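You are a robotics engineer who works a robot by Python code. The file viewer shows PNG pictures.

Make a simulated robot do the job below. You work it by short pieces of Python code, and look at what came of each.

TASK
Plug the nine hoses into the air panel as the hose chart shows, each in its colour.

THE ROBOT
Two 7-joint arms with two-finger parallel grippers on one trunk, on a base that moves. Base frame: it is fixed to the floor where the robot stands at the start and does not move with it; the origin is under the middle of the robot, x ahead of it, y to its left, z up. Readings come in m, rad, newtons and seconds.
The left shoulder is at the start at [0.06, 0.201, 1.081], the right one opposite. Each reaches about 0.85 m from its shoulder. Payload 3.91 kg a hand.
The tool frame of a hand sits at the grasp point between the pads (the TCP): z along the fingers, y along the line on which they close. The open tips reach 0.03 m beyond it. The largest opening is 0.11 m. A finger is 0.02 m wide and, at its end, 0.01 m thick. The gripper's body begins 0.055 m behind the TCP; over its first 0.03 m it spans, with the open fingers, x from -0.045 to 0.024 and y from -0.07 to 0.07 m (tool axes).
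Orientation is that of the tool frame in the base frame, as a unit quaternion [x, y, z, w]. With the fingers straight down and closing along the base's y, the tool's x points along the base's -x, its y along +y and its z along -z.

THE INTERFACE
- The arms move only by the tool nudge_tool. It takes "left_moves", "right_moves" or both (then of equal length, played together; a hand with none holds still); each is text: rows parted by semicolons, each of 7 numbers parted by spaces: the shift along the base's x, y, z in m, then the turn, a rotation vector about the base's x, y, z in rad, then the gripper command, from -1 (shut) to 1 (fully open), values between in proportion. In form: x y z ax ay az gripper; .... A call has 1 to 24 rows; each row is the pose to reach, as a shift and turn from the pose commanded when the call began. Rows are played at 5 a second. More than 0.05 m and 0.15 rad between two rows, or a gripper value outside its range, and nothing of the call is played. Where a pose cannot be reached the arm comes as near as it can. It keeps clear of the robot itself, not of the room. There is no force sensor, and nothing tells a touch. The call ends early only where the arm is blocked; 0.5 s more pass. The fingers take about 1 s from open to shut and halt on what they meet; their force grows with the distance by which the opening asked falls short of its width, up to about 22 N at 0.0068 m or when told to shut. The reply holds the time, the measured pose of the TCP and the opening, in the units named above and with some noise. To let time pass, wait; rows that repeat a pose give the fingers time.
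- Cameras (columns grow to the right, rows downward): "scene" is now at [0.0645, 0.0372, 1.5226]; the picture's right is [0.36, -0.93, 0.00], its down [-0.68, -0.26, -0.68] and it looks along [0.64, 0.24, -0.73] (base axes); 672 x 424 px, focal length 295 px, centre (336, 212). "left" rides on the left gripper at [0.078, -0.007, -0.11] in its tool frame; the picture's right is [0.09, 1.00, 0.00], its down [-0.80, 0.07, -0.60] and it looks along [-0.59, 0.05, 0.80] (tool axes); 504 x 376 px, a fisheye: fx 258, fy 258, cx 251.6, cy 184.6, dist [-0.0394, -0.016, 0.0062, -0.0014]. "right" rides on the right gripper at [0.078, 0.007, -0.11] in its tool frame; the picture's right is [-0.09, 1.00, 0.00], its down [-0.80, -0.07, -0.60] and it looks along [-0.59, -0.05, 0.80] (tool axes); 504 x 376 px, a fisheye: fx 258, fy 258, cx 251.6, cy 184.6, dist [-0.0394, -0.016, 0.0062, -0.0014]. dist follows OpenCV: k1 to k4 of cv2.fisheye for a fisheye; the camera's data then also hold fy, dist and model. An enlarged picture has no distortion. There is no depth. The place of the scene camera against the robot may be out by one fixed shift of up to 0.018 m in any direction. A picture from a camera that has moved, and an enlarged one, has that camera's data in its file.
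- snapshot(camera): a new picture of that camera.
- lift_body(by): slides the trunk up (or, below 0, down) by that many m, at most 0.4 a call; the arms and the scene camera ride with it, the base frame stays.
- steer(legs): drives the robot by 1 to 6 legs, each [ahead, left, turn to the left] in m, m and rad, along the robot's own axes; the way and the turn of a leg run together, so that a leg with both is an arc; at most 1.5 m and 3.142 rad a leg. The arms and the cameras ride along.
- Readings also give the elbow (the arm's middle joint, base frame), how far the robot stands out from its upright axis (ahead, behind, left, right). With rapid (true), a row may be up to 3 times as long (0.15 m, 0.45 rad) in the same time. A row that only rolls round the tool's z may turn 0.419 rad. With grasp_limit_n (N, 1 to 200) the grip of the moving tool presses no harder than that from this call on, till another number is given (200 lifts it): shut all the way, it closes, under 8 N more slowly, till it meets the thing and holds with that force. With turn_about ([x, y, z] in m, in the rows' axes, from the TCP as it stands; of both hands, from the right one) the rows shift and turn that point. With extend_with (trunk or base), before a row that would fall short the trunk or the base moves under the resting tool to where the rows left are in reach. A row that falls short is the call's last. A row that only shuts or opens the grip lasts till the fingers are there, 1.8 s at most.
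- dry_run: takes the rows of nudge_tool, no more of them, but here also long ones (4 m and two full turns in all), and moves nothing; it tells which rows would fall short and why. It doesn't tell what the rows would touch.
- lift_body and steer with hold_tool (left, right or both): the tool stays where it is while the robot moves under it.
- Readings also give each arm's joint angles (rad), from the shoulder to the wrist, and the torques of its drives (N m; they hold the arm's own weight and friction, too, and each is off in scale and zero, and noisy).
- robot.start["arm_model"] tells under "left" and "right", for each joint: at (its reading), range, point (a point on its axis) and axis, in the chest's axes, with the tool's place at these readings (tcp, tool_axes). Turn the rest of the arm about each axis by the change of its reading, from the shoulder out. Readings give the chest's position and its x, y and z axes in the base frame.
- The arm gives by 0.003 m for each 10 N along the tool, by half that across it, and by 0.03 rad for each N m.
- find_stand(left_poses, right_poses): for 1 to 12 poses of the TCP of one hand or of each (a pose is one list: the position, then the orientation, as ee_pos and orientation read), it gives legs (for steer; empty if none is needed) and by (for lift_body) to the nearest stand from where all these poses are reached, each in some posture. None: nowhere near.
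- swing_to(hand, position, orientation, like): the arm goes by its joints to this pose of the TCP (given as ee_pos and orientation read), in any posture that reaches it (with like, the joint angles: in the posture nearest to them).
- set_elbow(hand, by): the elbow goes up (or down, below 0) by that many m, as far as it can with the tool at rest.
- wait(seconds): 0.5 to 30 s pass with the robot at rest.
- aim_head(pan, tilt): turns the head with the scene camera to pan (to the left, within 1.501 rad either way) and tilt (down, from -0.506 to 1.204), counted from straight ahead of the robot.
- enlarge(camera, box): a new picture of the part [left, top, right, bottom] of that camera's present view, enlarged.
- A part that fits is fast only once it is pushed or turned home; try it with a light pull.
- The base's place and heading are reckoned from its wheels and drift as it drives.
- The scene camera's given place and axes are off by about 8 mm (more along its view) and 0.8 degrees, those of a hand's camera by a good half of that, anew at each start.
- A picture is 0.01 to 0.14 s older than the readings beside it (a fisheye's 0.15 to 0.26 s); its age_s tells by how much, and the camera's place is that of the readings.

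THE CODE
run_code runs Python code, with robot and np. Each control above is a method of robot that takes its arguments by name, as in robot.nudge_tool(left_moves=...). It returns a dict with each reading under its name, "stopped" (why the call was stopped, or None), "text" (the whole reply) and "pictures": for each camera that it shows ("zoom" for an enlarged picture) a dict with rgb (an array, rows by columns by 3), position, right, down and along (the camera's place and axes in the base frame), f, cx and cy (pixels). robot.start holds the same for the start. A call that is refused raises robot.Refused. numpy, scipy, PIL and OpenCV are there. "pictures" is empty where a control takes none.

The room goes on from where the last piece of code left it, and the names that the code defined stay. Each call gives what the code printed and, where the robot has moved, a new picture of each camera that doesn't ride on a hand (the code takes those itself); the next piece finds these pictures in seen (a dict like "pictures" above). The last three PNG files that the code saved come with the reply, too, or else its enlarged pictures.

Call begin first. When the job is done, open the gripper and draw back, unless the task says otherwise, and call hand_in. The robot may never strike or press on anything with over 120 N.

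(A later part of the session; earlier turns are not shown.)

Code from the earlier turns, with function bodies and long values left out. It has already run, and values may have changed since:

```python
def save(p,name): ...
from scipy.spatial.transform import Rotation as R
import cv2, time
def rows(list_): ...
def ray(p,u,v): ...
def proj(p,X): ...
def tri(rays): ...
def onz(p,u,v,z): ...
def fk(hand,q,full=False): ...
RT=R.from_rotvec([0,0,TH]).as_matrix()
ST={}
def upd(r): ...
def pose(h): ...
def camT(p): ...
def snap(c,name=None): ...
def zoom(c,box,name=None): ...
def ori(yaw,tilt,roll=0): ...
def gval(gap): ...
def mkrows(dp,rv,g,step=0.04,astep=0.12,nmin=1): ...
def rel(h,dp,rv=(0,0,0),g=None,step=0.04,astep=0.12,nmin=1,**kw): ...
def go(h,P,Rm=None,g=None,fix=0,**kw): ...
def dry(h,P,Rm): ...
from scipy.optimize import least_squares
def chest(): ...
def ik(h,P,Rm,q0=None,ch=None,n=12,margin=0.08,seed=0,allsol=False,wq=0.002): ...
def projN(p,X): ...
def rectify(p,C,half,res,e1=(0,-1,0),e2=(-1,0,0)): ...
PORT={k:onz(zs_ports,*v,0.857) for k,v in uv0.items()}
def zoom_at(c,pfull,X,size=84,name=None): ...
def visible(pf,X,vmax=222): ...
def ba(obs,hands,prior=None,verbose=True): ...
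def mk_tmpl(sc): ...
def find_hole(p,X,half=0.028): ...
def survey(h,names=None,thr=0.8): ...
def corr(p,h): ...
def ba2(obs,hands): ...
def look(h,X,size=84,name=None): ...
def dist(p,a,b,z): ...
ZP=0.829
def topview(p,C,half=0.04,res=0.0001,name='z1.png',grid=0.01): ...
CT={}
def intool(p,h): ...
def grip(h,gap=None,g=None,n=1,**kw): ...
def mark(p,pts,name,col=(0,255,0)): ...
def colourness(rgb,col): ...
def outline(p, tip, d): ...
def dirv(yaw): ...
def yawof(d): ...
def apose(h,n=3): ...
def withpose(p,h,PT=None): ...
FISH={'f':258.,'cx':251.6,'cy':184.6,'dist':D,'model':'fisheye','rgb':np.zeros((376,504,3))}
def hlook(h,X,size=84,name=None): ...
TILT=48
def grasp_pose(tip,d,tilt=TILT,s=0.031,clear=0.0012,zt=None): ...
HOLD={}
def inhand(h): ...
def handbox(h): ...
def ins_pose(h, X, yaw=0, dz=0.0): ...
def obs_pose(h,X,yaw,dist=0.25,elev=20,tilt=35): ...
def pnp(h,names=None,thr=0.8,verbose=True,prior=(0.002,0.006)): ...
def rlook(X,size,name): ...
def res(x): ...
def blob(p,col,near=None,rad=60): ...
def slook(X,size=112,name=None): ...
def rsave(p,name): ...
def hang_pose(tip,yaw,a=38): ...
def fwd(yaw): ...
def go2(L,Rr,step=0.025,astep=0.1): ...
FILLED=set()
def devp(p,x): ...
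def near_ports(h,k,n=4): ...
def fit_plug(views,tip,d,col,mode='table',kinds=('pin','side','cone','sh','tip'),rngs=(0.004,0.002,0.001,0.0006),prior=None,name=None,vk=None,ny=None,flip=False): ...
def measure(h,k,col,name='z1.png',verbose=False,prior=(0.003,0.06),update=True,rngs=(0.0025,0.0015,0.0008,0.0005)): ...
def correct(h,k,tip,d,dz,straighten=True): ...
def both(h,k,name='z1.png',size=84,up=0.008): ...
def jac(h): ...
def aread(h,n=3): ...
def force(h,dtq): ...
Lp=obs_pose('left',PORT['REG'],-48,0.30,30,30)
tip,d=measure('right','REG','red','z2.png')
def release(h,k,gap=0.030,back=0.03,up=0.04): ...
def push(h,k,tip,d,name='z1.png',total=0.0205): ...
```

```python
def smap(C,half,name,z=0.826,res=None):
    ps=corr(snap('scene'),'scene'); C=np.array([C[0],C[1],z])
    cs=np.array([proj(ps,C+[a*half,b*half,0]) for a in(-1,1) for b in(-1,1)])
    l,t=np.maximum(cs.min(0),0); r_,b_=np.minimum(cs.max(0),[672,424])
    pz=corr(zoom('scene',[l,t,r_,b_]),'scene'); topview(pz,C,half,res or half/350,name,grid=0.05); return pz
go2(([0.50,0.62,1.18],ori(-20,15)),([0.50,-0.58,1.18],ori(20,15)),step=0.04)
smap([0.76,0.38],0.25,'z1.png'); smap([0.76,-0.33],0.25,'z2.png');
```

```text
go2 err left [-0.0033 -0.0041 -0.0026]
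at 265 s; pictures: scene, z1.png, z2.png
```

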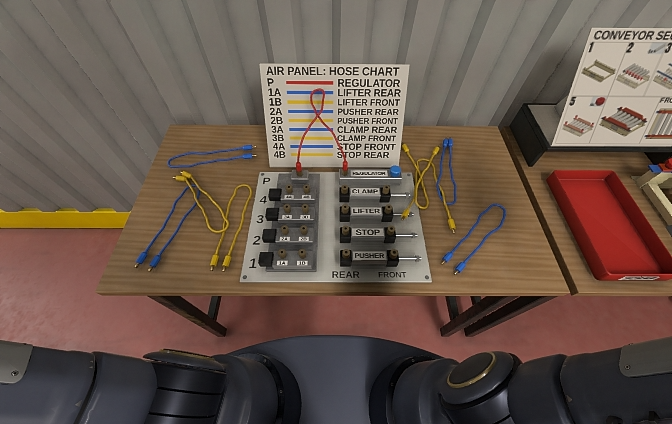

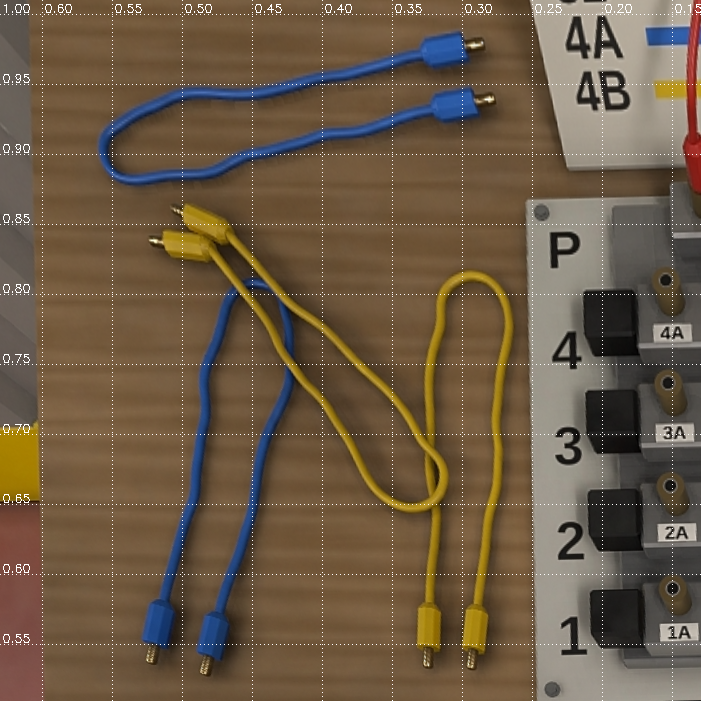

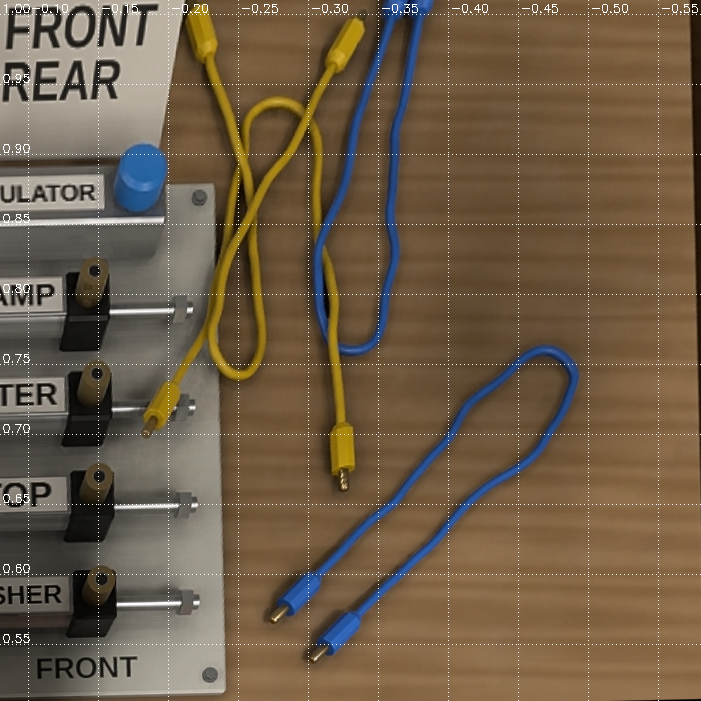

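```python
def hover(h,tip,yaw,col,gap=0.026,name='z1.png',tilt=TILT):
    tip=np.array([tip[0],tip[1],ZP]); d=dirv(yaw)
    P,Rm=grasp_pose(tip,d,tilt); t=dry(h,P+[0,0,0.10],Rm)
    if 'every row' not in t: print(t); return None,None
    grip(h,gap)
    go(h,P+[0,0,0.10],Rm)
    go(h,P+[0,0,0.035],Rm,step=0.02); apose(h,1)
    pa=hlook(h,tip-0.022*d,84)
    tip,d,q=fit_plug([pa],tip,d,col,name=name,rngs=(0.006,0.003,0.0015,0.0007)); print(tip,round(yawof(d),1),q,ST[h+'_joint angles'])
    return tip,d
def take(h,tip,d,col,name='z2.png',tilt=TILT):
    P,Rm=grasp_pose(tip,d,tilt)
    go(h,P+[0,0,0.016],Rm,step=0.01); apose(h,1)
    pa=hlook(h,tip-0.022*d,84); tip,d,q=fit_plug([pa],tip,d,col,rngs=(0.003,0.0015,0.0007))
    P,Rm=grasp_pose(tip,d,tilt,clear=0.0010)
    go(h,P,Rm,step=0.006); print('at',((apose(h,1)[0]-P)*1000).round(1))
    gap=grip(h,g=-1); Pt,Tt=apose(h,1)
    pa=hlook(h,tip-0.022*d,84)
    tip1,d1,q=fit_plug([pa],tip,d,col,name=name,kinds=('pin','sh','tip','side'),rngs=(0.002,0.001,0.0006))
    dd=Tt.T@d1; dd[1]=0; HOLD[h]=(Tt.T@(tip1-Pt),dd/np.linalg.norm(dd)); print('gap',ST[h+'_finger_gap'],HOLD[h],q)
go('left',[0.58,0.36,1.05],ori(0,-10))
tip,d=hover('left',[0.533,0.3246],-1.5,'yellow',0.0215)
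```

```text
[0.5329 0.3253 0.829 ] -1.5 (63, 58) [0.539, 1.1, 0.435, 1.318, -0.75, 1.709, 0.239]
at 272 s; pictures: scene, z1.png
```

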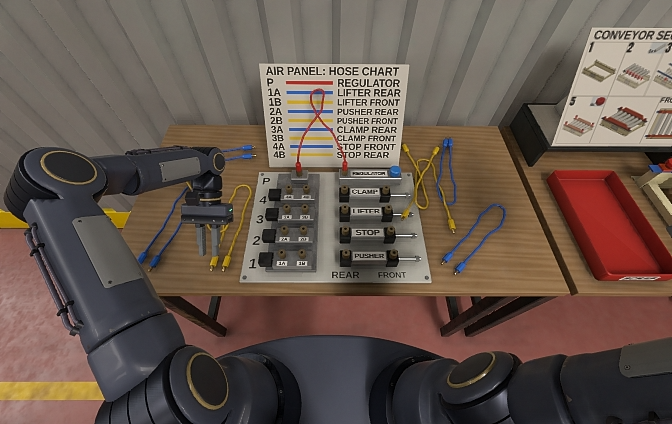

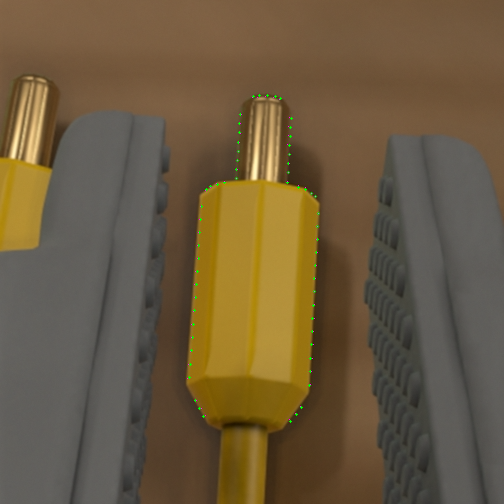

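```python
take('left',tip,d,'yellow')
rel('left',[0,0,0.03],step=0.01)
rel('left',[0.03,-0.02,0.13],step=0.02)
zoom('scene',[110,130,330,290],'z1.png')
go('left',*ins_pose('left',[0.62,0.30,1.16],0),step=0.02,astep=0.09)
zoom('scene',[90,90,330,290],'z3.png');
```

```text
at [ 0.3 -2.6  0.6]
gap 0.0148 (array([0.0159, 0.5058, 0.0484]), array([0.6713, 0.    , 0.7411])) (0, 0)
at 287 s; pictures: scene, z2.png, z1.png, z3.png
```

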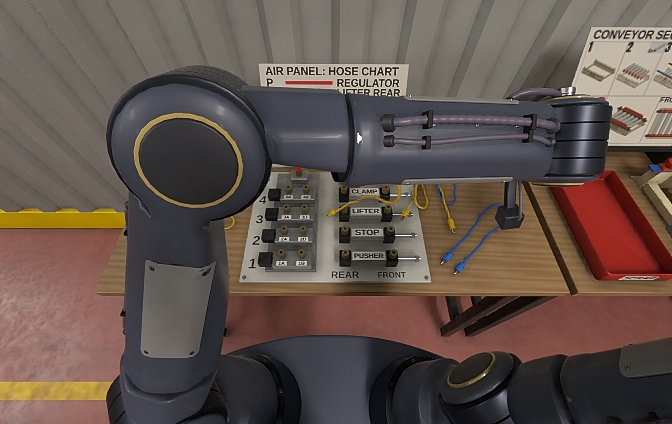

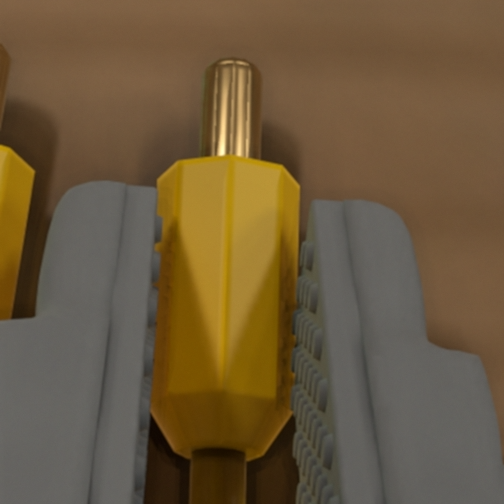

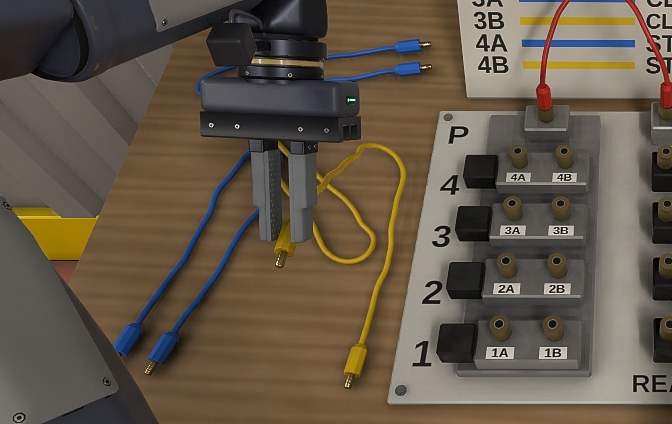

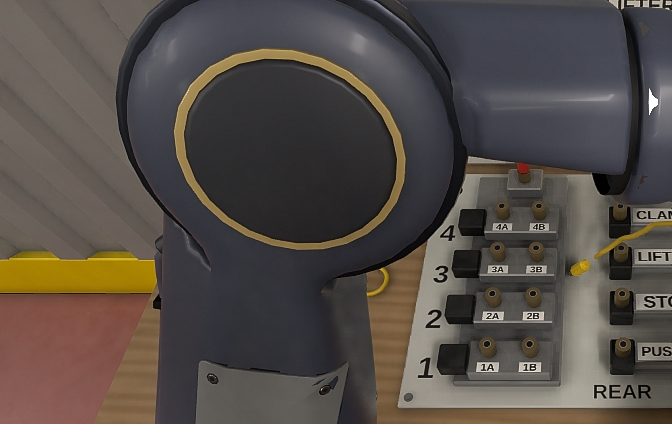

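```python
print(pose('left')[0],ST['left_finger_gap'])
HOLD['left']=(np.array([0.0159,0,0.0484]),HOLD['left'][1])
_fit=fit_plug
def fit_plug(views,tip,d,col,**kw):
    t,dd,q=_fit(views,tip,d,col,**kw)
    if q[1]<12 or np.linalg.norm(t-np.array(tip))>0.015 or dd@np.array(d)/np.linalg.norm(d)<0.93:
        raise RuntimeError('bad fit %s %s %s'%(t,dd,q))
    return t,dd,q
_ins=ins_pose
def ins_pose(h,X,yaw=0,dz=0.0):
    t,dd=HOLD[h]; assert np.linalg.norm(t-[0.017,0,0.047])<0.012 and abs(dd[1])<0.05 and 0.4<dd[0]<0.85,HOLD[h]
    return _ins(h,X,yaw,dz)
# weak prior for the table mode, so that the fit cannot run away
_ls=least_squares
def least_squares(fun,x0,**kw):
    if len(x0)==3:
        return _ls(lambda x:np.r_[fun(x),x[:2]/0.004,x[2]/0.15],x0,**kw)
    return _ls(fun,x0,**kw)
print(dry('left',*ins_pose('left',[0.62,0.02,1.38],0)))
go('left',*ins_pose('left',[0.62,-0.04,1.25],0),step=0.02)
zoom('scene',[230,130,450,290],'z1.png')
go('left',*ins_pose('left',[0.62,0.02,1.38],0),step=0.015)
upd(robot.wait(seconds=3)); zoom('scene',[220,60,460,290],'z2.png');
```

```text
[ 0.5997 -0.2068  1.2049] 0.0148
every row is in reach
at 299 s; pictures: scene, z1.png, z2.png
```

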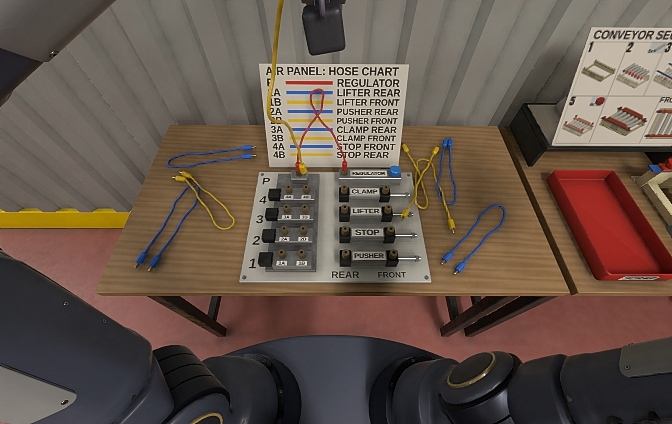

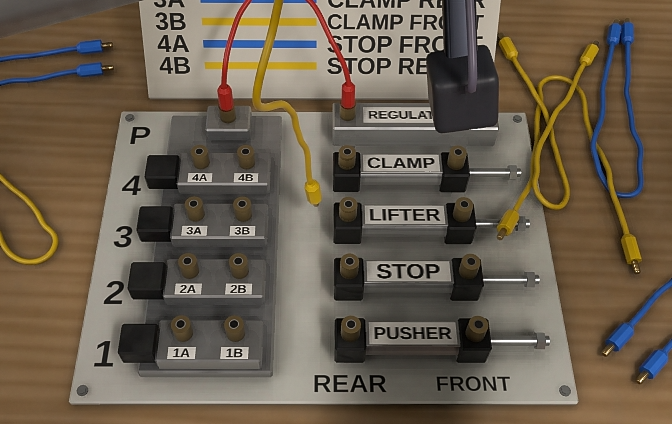

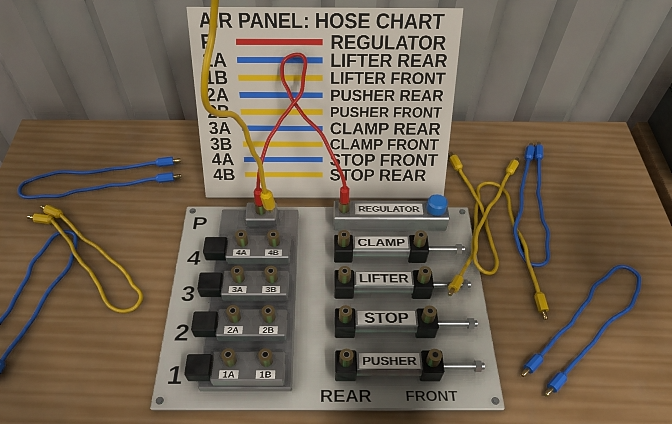

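```python
def locate_hang(h,col,uv,zr=(0.9,1.25),name='z1.png'):
    # search along the head camera's ray for the plug in the hand camera
    ps=corr(snap('scene'),'scene'); pf=withpose(snap(h),h)
    m=colourness(pf['rgb'],col); dt=cv2.distanceTransform((m>0.4).astype(np.uint8),cv2.DIST_L2,5); dt=cv2.dilate(dt,np.ones((5,5)))
    best=(0,None)
    for z in np.arange(zr[0],zr[1],0.002):
        X=onz(ps,*uv,z); u,v=proj(pf,X)
        if 3<u<500 and 3<v<235:
            s=dt[int(v),int(u)]+0.3*m[int(v),int(u)]
            if s>best[0]: best=(s,X)
    X=best[1]; pa=hlook(h,X,84); pb=slook(X)
    a=blob(pa,col,proj(pa,X),70); b=blob(pb,col,proj(pb,X),35)
    X,e=tri([ray(pa,*a[:2]),ray(pb,*b[:2])]); print(X,e)
    rsave(pf,'full.png')
    tip,d,q=fit_plug([pa,pb],X+[0,0,-0.027],[0,0,-1],col,mode='free',prior=(0.01,0.2),name=name); print(tip,d,q)
    return tip,d
Pr,Rr=obs_pose('right',[0.70,0.08,1.03],45,0.30,25,38); print(Pr)
grip('right',0.05)
go('right',[0.55,-0.3,1.15],ori(30,25)); go('right',Pr,Rr); apose('right',2)
tip,d=locate_hang('right','yellow',(303,168))
```

```text
[ 0.6024 -0.0254  1.1212]
[0.7251 0.0917 1.0107] [0.0004045792821974234, 0.00040457928219741704]
[0.7294 0.0923 0.9881] [ 0.1965  0.0169 -0.9803] (114, 80)
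at 311 s; pictures: scene, full.png, z1.png
```

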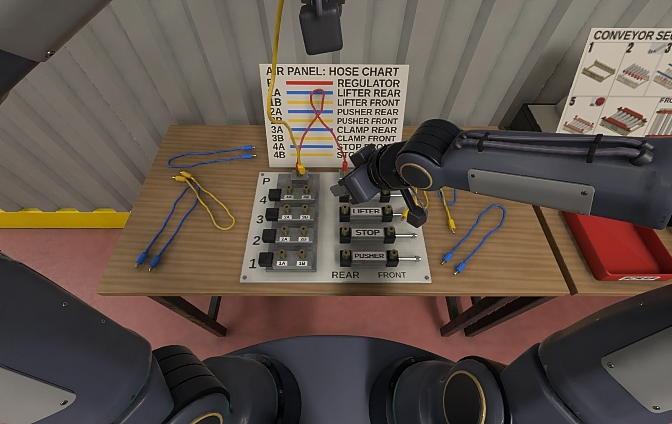

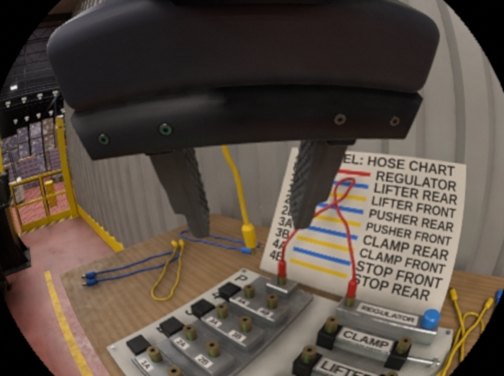

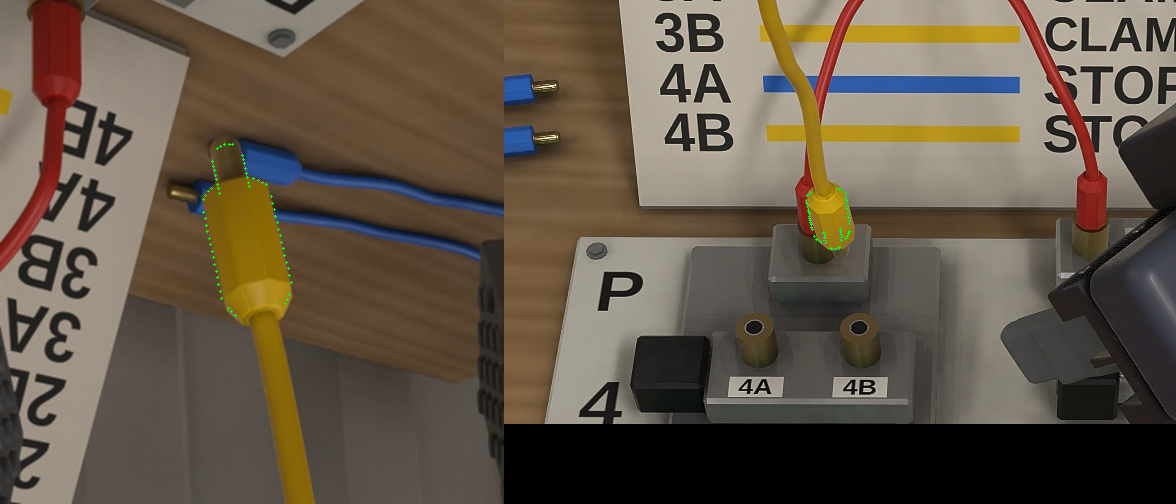

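```python
def hang_pose(tip,d,yaw,a=38):
    Rm=R.from_rotvec(np.cross([0,0,-1.],d)*np.arccos(np.clip(-d[2],-1,1))/max(1e-9,np.hypot(d[0],d[1]))).as_matrix()@ori(yaw,a)
    ar=np.radians(a); tt=np.array([0.005,0,0.03])+0.022*np.array([np.sin(ar),0,np.cos(ar)])
    return np.array(tip)-Rm@tt,Rm,tt
def hang_approach(h,tip,d,col,yaw,yaw0,name='z1.png',a=38):
    P,Rm,tt=hang_pose(tip,d,yaw0,a); grip(h,0.044)
    go(h,P-0.07*fwd(yaw0)+[0,0,0.01],Rm,step=0.02); apose(h,2)
    pa=hlook(h,tip-0.022*d,84); tip,d,q=fit_plug([pa],tip,d,col,mode='free',prior=(0.003,0.08),rngs=(0.005,0.003,0.0015,0.0007))
    P,Rm,tt=hang_pose(tip,d,yaw,a)
    go(h,P-0.045*fwd(yaw),Rm,step=0.02); apose(h,2)
    pb=hlook(h,tip-0.022*d,84)
    tip,d,q=fit_plug([pa,pb],tip,d,col,mode='free',prior=(0.005,0.15),name=name,rngs=(0.005,0.003,0.0015,0.0007)); print(tip,d,q)
    return tip,d
def hang_take(h,tip,d,col,yaw,name='z2.png',a=38):
    P,Rm,tt=hang_pose(tip,d,yaw,a)
    go(h,P,Rm,step=0.01); Pt,Tt=apose(h,2)
    pa=hlook(h,tip-0.022*d,84)
    tip,d,q=fit_plug([pa],tip,d,col,mode='free',prior=(0.002,0.03)); e=Tt.T@(tip-Pt)-tt; print('e',(e*1000).round(1),q)
    if np.linalg.norm(e)>0.007: rsave(pa,name); raise RuntimeError('plug moved')
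    if np.linalg.norm(e)>0.001: rel(h,Tt@e)
    gap=grip(h,g=-1); Pt,Tt=apose(h,1)
    dd=Tt.T@d; dd[1]=0; dd/=np.linalg.norm(dd); HOLD[h]=(tt,dd)
    t_,d_=inhand(h); pa=hlook(h,t_-0.022*d_,84)
    tip,d,q=fit_plug([pa],t_,d_,col,mode='free',prior=(0.001,0.02),kinds=('pin','cone','sh','tip'),rngs=(0.002,0.001),name=name)
    HOLD[h]=(Tt.T@(tip-Pt),dd); print('gap',ST[h+'_finger_gap'],HOLD[h],q)
tip,d=hang_approach('right',tip,d,'yellow',25,70)
```

```text
[0.729  0.0903 0.9849] [ 0.1363 -0.0613 -0.9888] (122, 112)
at 322 s; pictures: scene, z1.png
```

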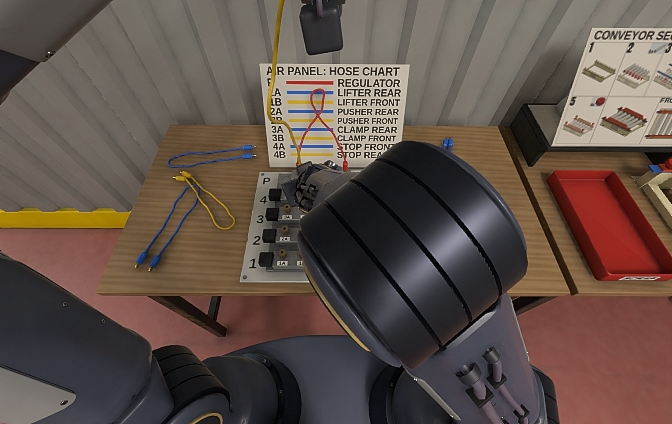

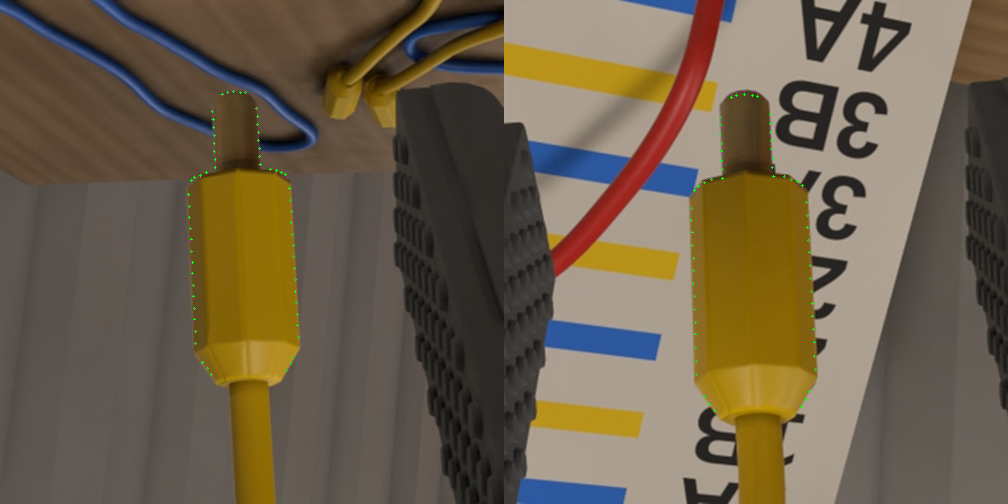

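```python
def watch_pose(h,k,bearing,r=0.27,height=0.15,off=20):
    # holding hand: camera at that bearing/distance from the port, hand turned aside by off
    yaw=bearing+(-off if h=='right' else off)
    _,Rm=ins_pose(h,[0,0,0],yaw); cam=PORT[k]-fwd(bearing)*r+[0,0,height]
    P=cam-Rm@CT[h][0]; return P,Rm
hang_take('right',tip,d,'yellow',25)
W=watch_pose('right','4B',62); print(W[0])
go('right',*ins_pose('right',[0.68,-0.04,1.06],35),step=0.02)
go2(ins_pose('left',[0.68,0.17,1.12],0),ins_pose('right',[0.68,-0.08,1.02],40))
go2(ins_pose('left',PORT['4B']+[-0.02,0,0.06],0),W)
go('left',*ins_pose('left',PORT['4B'],0,0.014),step=0.015)
tip,d=measure('left','4B','yellow','z1.png')
```

```text
e [-0.9  1.   1.6] (44, 40)
gap 0.0147 (array([ 0.0186, -0.0002,  0.0472]), array([0.6365, 0.    , 0.7713])) (31, 28)
[ 0.7418 -0.0627  0.9987]
off mm [ 0.7 -1.7 11.7] lean deg [-0.5  0.2] (59, 51) vs held [ 1.7 -0.3 -0.5] devs [array([-1.1, -0.8, -0.5,  0.4,  0.8,  1.1]), array([-0.8, -0.9, -0.6,  1.9,  1.9,  0.6])]
at 344 s; pictures: scene, z2.png, z1.png
```

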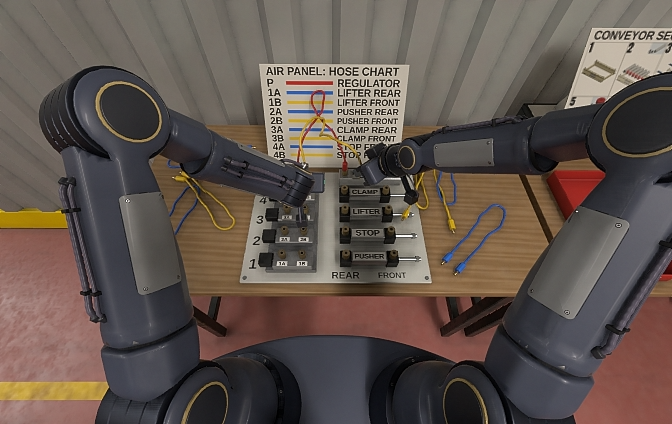

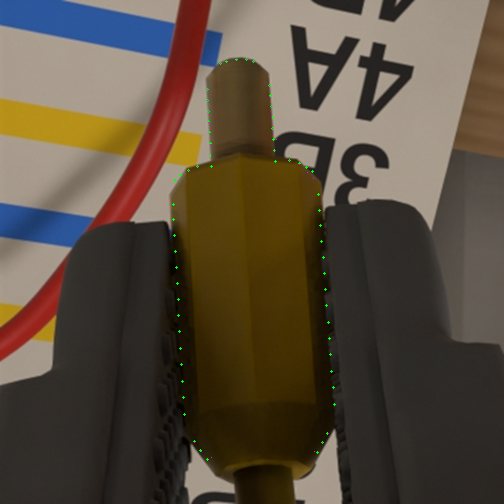

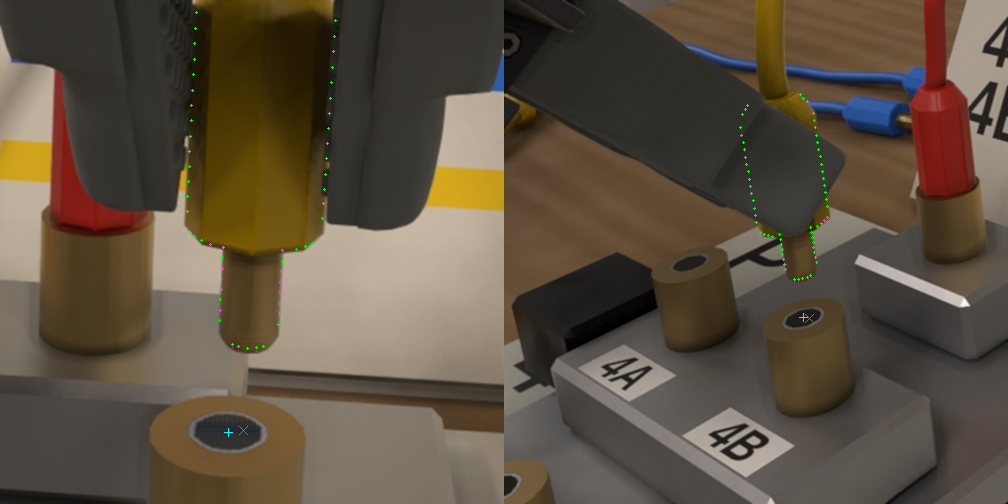

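```python
def finish(h,k,col,tip,d):
    for i in range(3):
        correct(h,k,tip,d,0.0045)
        tip,d=measure(h,k,col,'z1.png',rngs=(0.0015,0.0008,0.0005),prior=(0.0015,0.03))
        if np.linalg.norm((tip-PORT[k])[:2])<0.0011: break
    else: print('not centred'); return False
    return push(h,k,tip,d,'z2.png')
ok=finish('left','4B','yellow',tip,d)
```

```text
off mm [-0.2 -0.2  4.6] lean deg [ 0.2 -0.3] (58, 52) vs held [-0.1 -0.   0.1] devs [array([-1.8, -0.2, -1.4, -1.2, -1.9, -1.5]), array([-0.6, -0.8, -0.8,  2.3,  2.1,  1.2])]
5.0:3.1/-5N 11.0:7.5/-8N 15.0:9.7/-14N 18.0:13.4/-13N 20.5:13.5/-19N 13.8:13.3/-3N 10.3:12.9/16N HOME
at 360 s; pictures: scene, z1.png, z2.png
```

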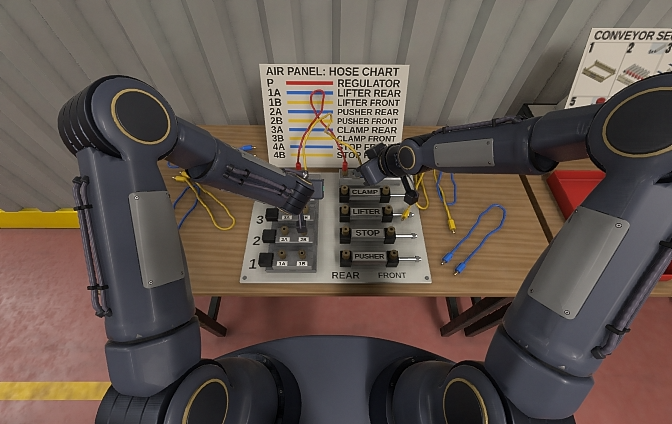

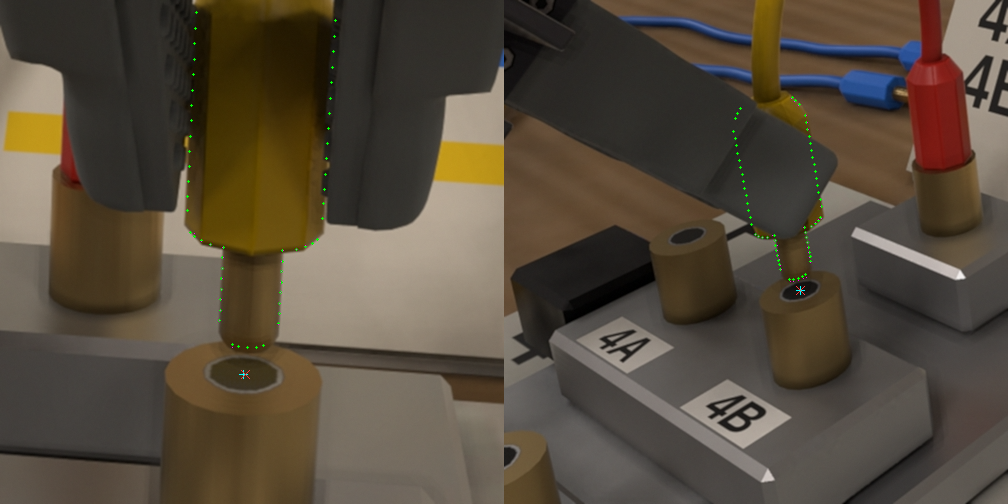

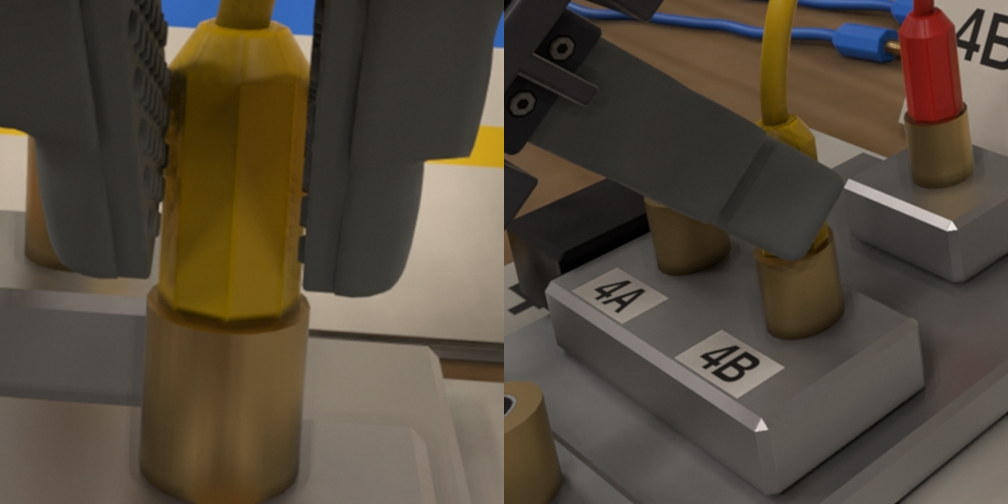

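```python
def push(h,k,tip,d,name='z1.png',total=0.0205):
    P0,tq0=aread(h,2); h0=tip[2]-PORT[k][2]; T=pose(h)[1]; f=T[:,2].copy(); f[2]=0; f/=np.linalg.norm(f)
    e=PORT[k]-tip; e[2]=0
    rel(h,e+[0,0,-(h0-0.002)],step=0.003)
    cmd=-0.002; ex=0; log=[]
    def st(n=2):
        P,tq=aread(h,n); dep=-(h0+P[2]-P0[2]); F=force(h,tq-tq0); log.append('%.1f:%.1f/%.0fN'%(cmd*1000,dep*1000,F[2])); return dep,F
    rel(h,[0,0,-0.007],step=0.002); cmd+=0.007; dep,F=st()
    if F[2]<-8 or dep<0.0012:
        print('NOT ENTERING',log,F); both(h,k,name); return False
    for c1 in(0.011,0.015,0.018,total):
        dz=c1-cmd; dx=0.1*dz if cmd>0.010 else 0
        rel(h,f*dx+[0,0,-dz],step=0.002); cmd+=dz; ex+=dx; dep,F=st()
        if F[2]<-19: break
    back=max(0,cmd-dep-0.0003); rel(h,-f*ex+[0,0,back],step=0.003); cmd-=back; dep0,F=st(); dep1=dep0; up=0
    while F[2]<3.5 and up<0.005:
        rel(h,[0,0,0.0012],step=0.003); cmd-=0.0012; up+=0.0012; dep1,F=st()
    ok=dep1>dep0-0.0013 and F[2]>2 and dep1>0.011
    both(h,k,name)
    rel(h,[0,0,-0.001],step=0.003)
    print(' '.join(log),'HOME' if ok else 'CHECK'); return ok
release('left','4B')
go('left',pose('left')[0]+[-0.06,0.04,0.03],None); grip('left',g=1.0)
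Lp=obs_pose('left',PORT['STR'],-68,0.31,28,30); print(Lp[0]); print(dry('left',*Lp))
go('left',*Lp)
print(dry('right',*ins_pose('right',PORT['STR'],25,0.06)))
go('right',*ins_pose('right',PORT['STR'],25,0.06),step=0.02)
go('right',*ins_pose('right',PORT['STR'],25,0.013),step=0.015)
tip,d=measure('right','STR','yellow','z1.png'); print(ST['right_joint angles'])
```

```text
[0.5856 0.122  0.9701]
every row is in reach
every row is in reach
off mm [ 0.3  0.4 15.8] lean deg [2.1 1.2] (57, 52) vs held [-1.5 -0.6  1.2] devs [array([ 0.2,  0.1, -1.3,  0.1, -0.9,  2.1]), array([-0.1,  1.2, -0.6, -2.1, -0.3,  0.5])]
[-0.763, 0.815, -0.44, 2.229, -0.01, -0.393, 0.005]
at 372 s; pictures: scene, z1.png
```

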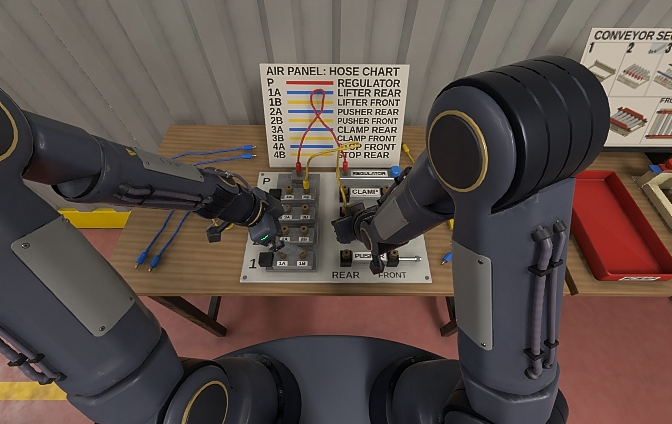

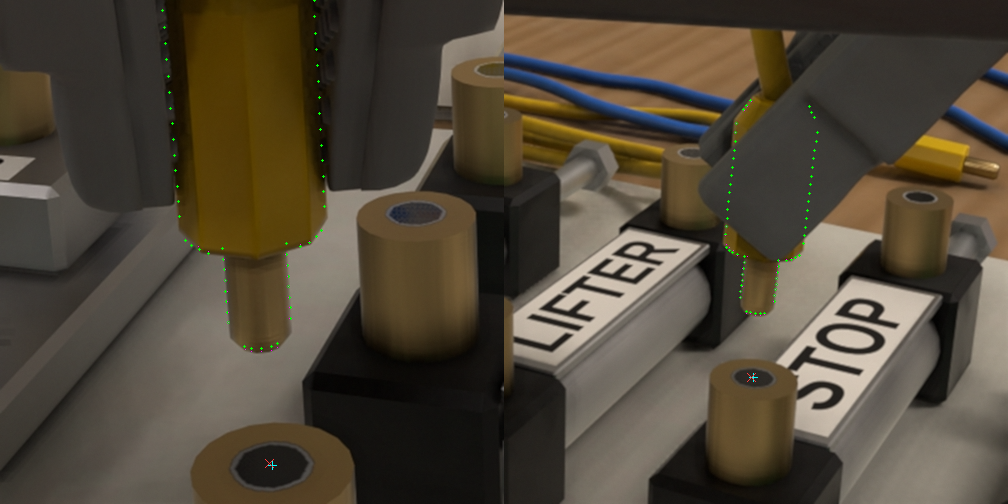

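```python
ok=finish('right','STR','yellow',tip,d)
if ok:
    release('right','STR')
    go('right',pose('right')[0]+[-0.02,-0.06,0.06],None); grip('right',g=1.0)
    rsave(snap('left'),'left.png')
    go2(([0.58,0.40,1.10],ori(-30,15)),([0.58,-0.38,1.10],ori(30,15)),step=0.04)
```

```text
off mm [-0.4  0.7  4.4] lean deg [0.1 0.3] (55, 49) vs held [0.1 0.  0.1] devs [array([-1.4, -0.3, -0.6, -0.2,  1.1,  2. ]), array([-0.1,  1.2, -0.5, -1.9, -0.3,  0.5])]
5.0:4.5/-4N 11.0:8.1/-8N 15.0:13.9/-9N 18.0:14.0/-15N 20.5:14.0/-20N 14.3:14.0/-3N 13.1:13.9/3N 11.9:13.8/5N HOME
at 396 s; pictures: scene, z1.png, z2.png, left.png
```

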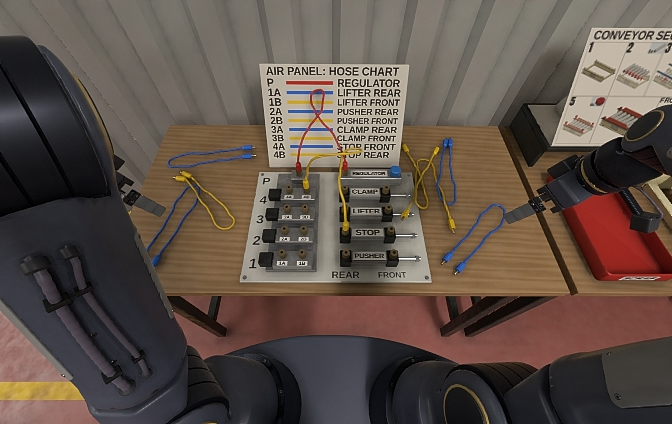

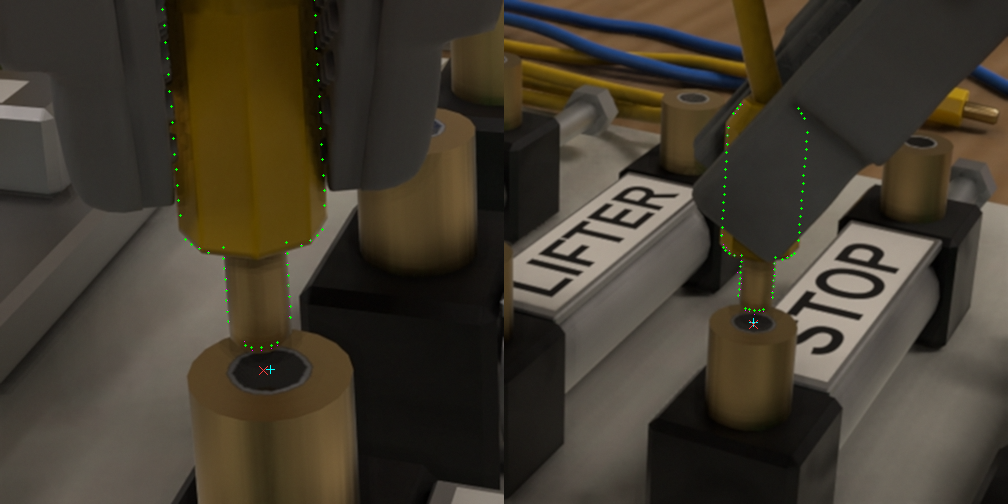

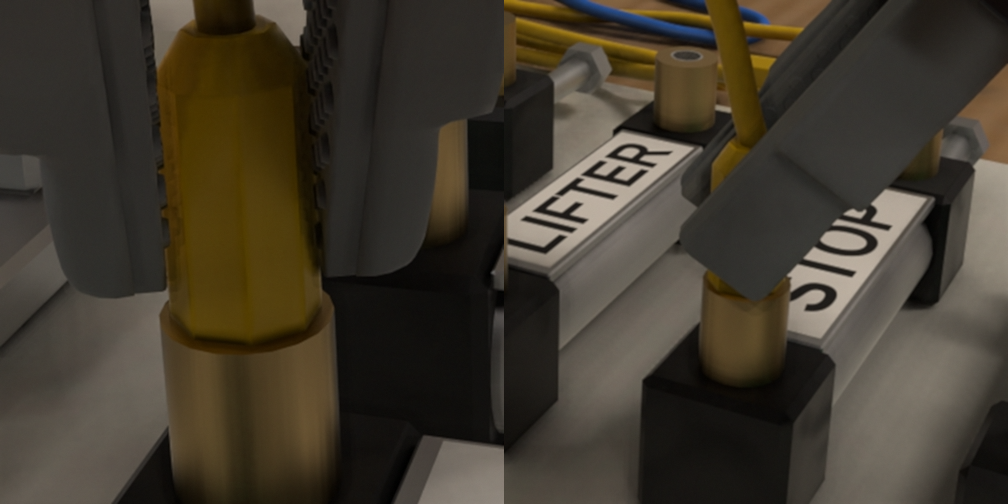

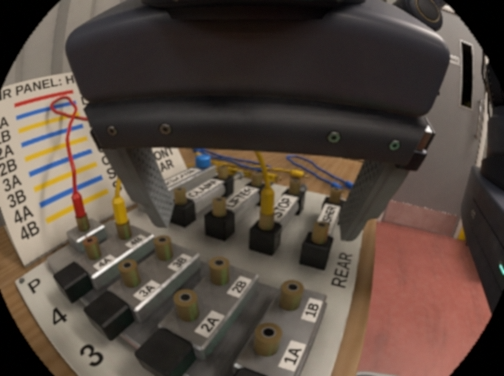

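```python
go('right',[0.66,-0.30,1.03],ori(70,60)); apose('right',1)
pf=withpose(snap('right'),'right'); rsave(pf,'right.png')
pr_=hlook('right',[0.76,-0.01,0.97],170); rsave(pr_,'z1.png')
ps_=corr(zoom('scene',[270,120,410,260],'z2.png'),'scene')
```

```text
at 400 s; pictures: scene, right.png, z1.png, z2.png
```

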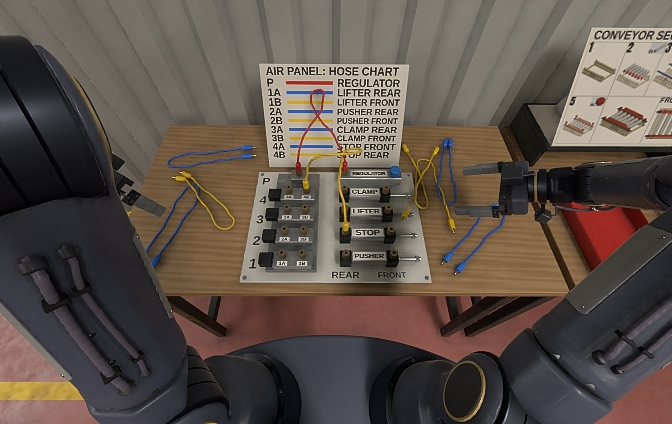

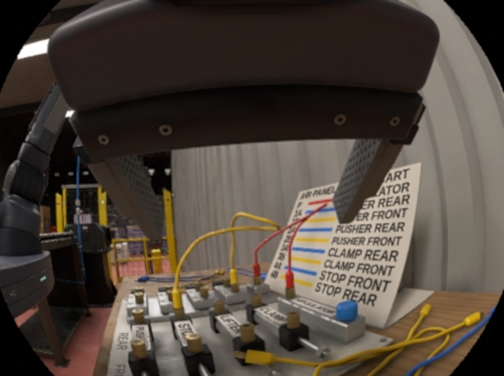

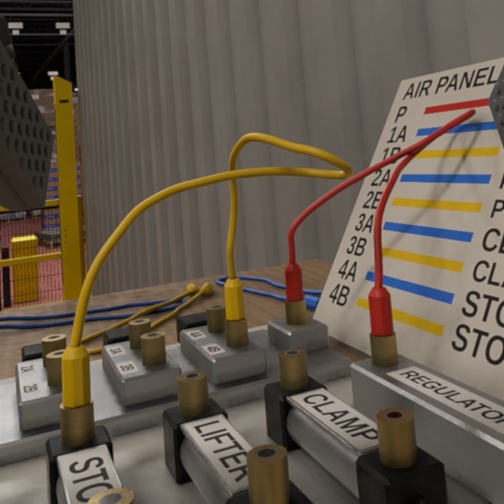

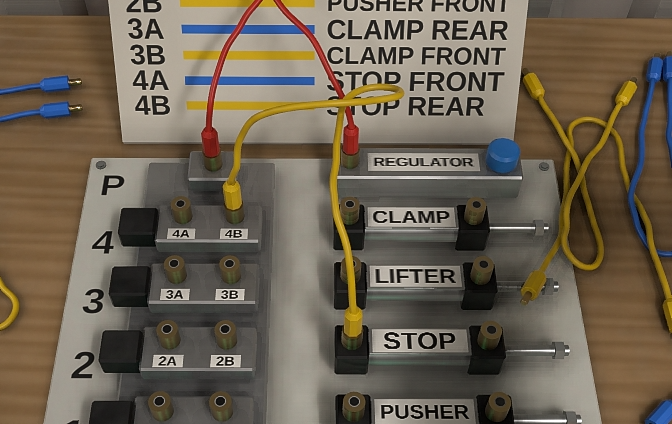

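```python
go('right',[0.58,-0.36,1.05],ori(0,0))
tip,d=hover('right',[0.538,-0.300],-43,'blue',0.028)
```

```text
[ 0.5379 -0.3023  0.829 ] -45.0 (63, 62) [0.122, 1.094, -0.728, 1.346, 0.45, 1.555, -0.045]
at 409 s; pictures: scene, z1.png
```

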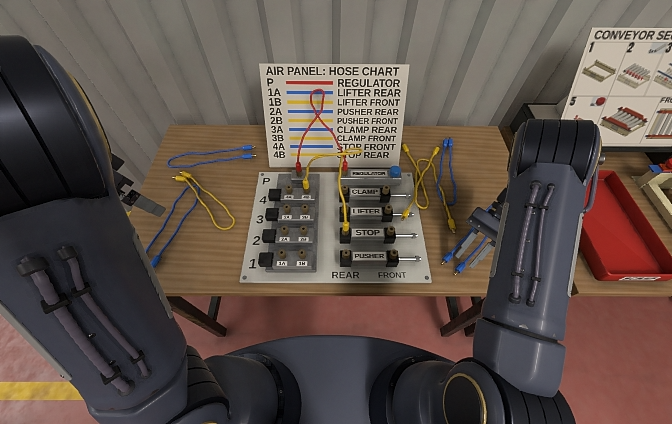

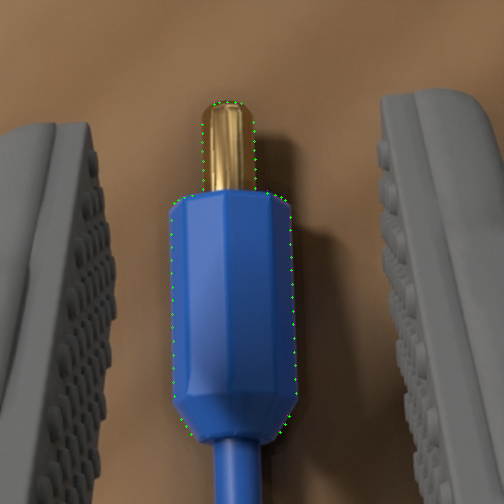

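```python
take('right',tip,d,'blue')
rel('right',[0,0,0.03],step=0.01)
rel('right',[0.02,-0.02,0.15],step=0.025)
go('right',*ins_pose('right',[0.56,-0.34,1.20],0),step=0.02,astep=0.09)
Wt=ins_pose('right',[0.56,-0.30,1.44],20); print(dry('right',*Wt))
go('right',*Wt,step=0.02)
upd(robot.wait(seconds=3))
```

```text
at [-1.   0.1  0.6]
gap 0.0146 (array([ 0.0157, -0.0001,  0.0495]), array([0.6713, 0.    , 0.7412])) (55, 53)
every row is in reach
at 426 s; pictures: scene, z2.png
```

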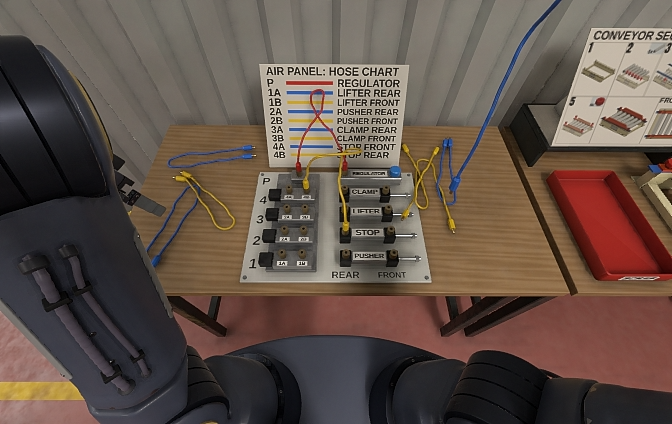

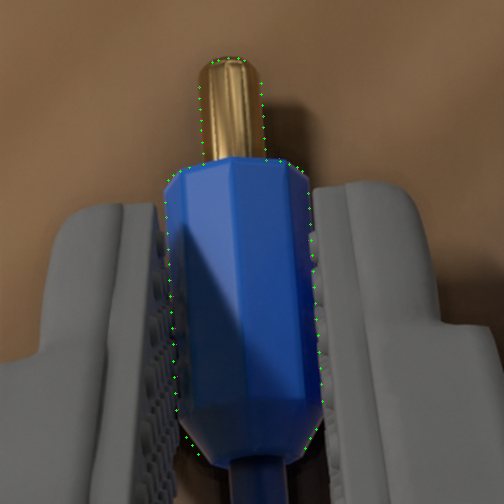

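```python
ps=corr(snap('scene'),'scene'); print(onz(ps,455,184,1.07))
rel('right',[0,0.13,0.02],step=0.015)
Pl,Rl=obs_pose('left',[0.64,-0.10,1.08],-55,0.30,25,38); print(Pl,dry('left',Pl,Rl))
grip('left',0.05)
go('left',[0.55,0.25,1.18],ori(-40,30)); go('left',Pl,Rl); upd(robot.wait(seconds=2))
rsave(snap('left'),'left.png')
```

```text
[ 0.64   -0.2405  1.07  ]
[0.5644 0.0196 1.1681] every row is in reach
at 436 s; pictures: scene, left.png
```

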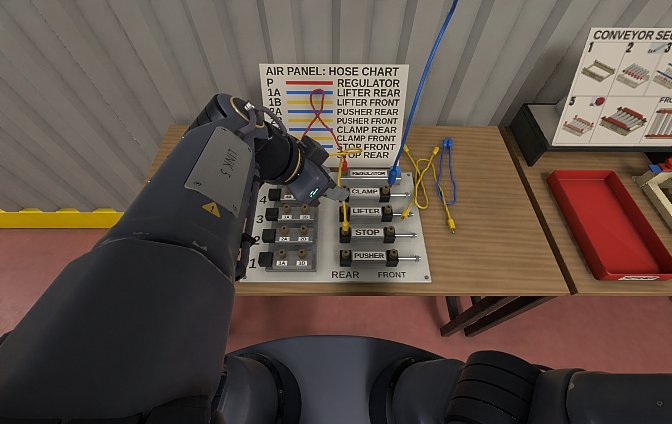

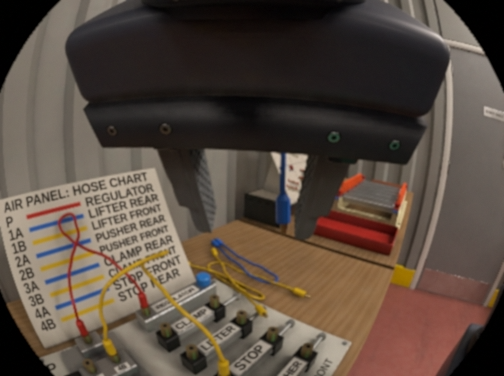

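```python
print(ST['left_joint angles'],RT.T@np.array(ST['left_elbow']))
Xc,e=tri([ray(withpose(FISH,'left'),503-284,375-208),ray(corr(camT(seen['scene']),'scene'),394.5,174)]); print(Xc,e)
pa=hlook('left',Xc,84)
tip,d,q=fit_plug([pa],Xc+[0,0,-0.027],[0,0,-1],'blue',mode='free',prior=(0.003,0.1),rngs=(0.006,0.003,0.0015,0.0007)); print(tip,d,q)
tip,d=hang_approach('left',tip,d,'blue',-35,-75)
```

```text
[-1.74, 0.726, -1.702, 2.079, -2.03, -1.005, 1.691] [0.2033 0.0817 1.4404]
[ 0.6242 -0.1072  1.111 ] [0.002776759630135528, 0.00277675963013534]
[ 0.6173 -0.1009  1.0826] [-0.1467  0.054  -0.9877] (62, 58)
[ 0.6189 -0.1018  1.0836] [-0.1265  0.0262 -0.9916] (123, 112)
at 443 s; pictures: scene, z1.png
```

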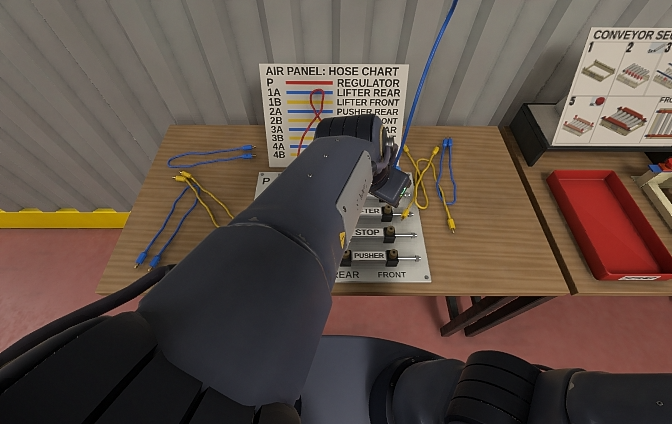

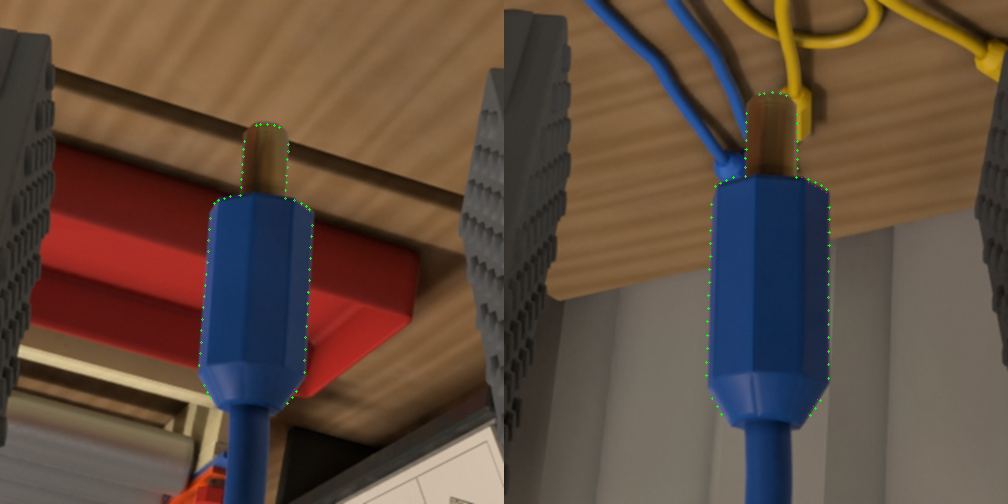

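```python
def nice(h,P,Rm,n=30,show=False,side=None):
    sols=ik(h,P,Rm,q0=ST[h+'_joint angles'],n=n,allsol=True,margin=0.15); sg=1 if h=='left' else -1
    def cost(s):
        m,q,el=s
        return abs(q[2])*0.6+0.25*abs(q[4])+0.2*abs(q[6])+2*max(0,0.6-m)+4*max(0,0.2-sg*el[1])+6*max(0,1.22-el[2])
    sols.sort(key=cost)
    if show:
        for s in sols[:4]: print(round(cost(s),2),round(s[0],2),s[1].round(2),s[2].round(2))
    return sols[0][1] if sols else None
def swing(h,P,Rm,q=None):
    if q is None: q=nice(h,P,Rm)
    r=upd(robot.swing_to(hand=h,position=[float(x) for x in RT@np.array(P)],orientation=[float(x) for x in R.from_matrix(RT@Rm).as_quat()],like=[float(x) for x in q]))
    print(h,ST[h+'_joint angles'],(RT.T@np.array(ST[h+'_elbow'])).round(2)); return r
go('left',[0.56,0.10,1.20],ori(-40,35))
q=nice('left',[0.58,0.12,1.20],ori(-40,35),show=True)
swing('left',[0.58,0.12,1.20],ori(-40,35),q);
```

```text
0.15 0.64 [-0.43 -0.08 -0.08  2.02 -0.13  0.76 -0.37] [0.22 0.33 1.44]
0.19 0.64 [-0.5  -0.08 -0.15  2.02 -0.14  0.76 -0.36] [0.22 0.33 1.44]
0.25 0.64 [-0.08 -0.08  0.24  2.02 -0.08  0.75 -0.41] [0.21 0.32 1.44]
0.3 0.64 [ 0.02 -0.08  0.34  2.02 -0.07  0.75 -0.42] [0.21 0.31 1.44]
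left [-0.463, -0.087, -0.11, 2.018, -0.14, 0.761, -0.354] [0.22 0.33 1.44]
at 449 s; pictures: scene
```

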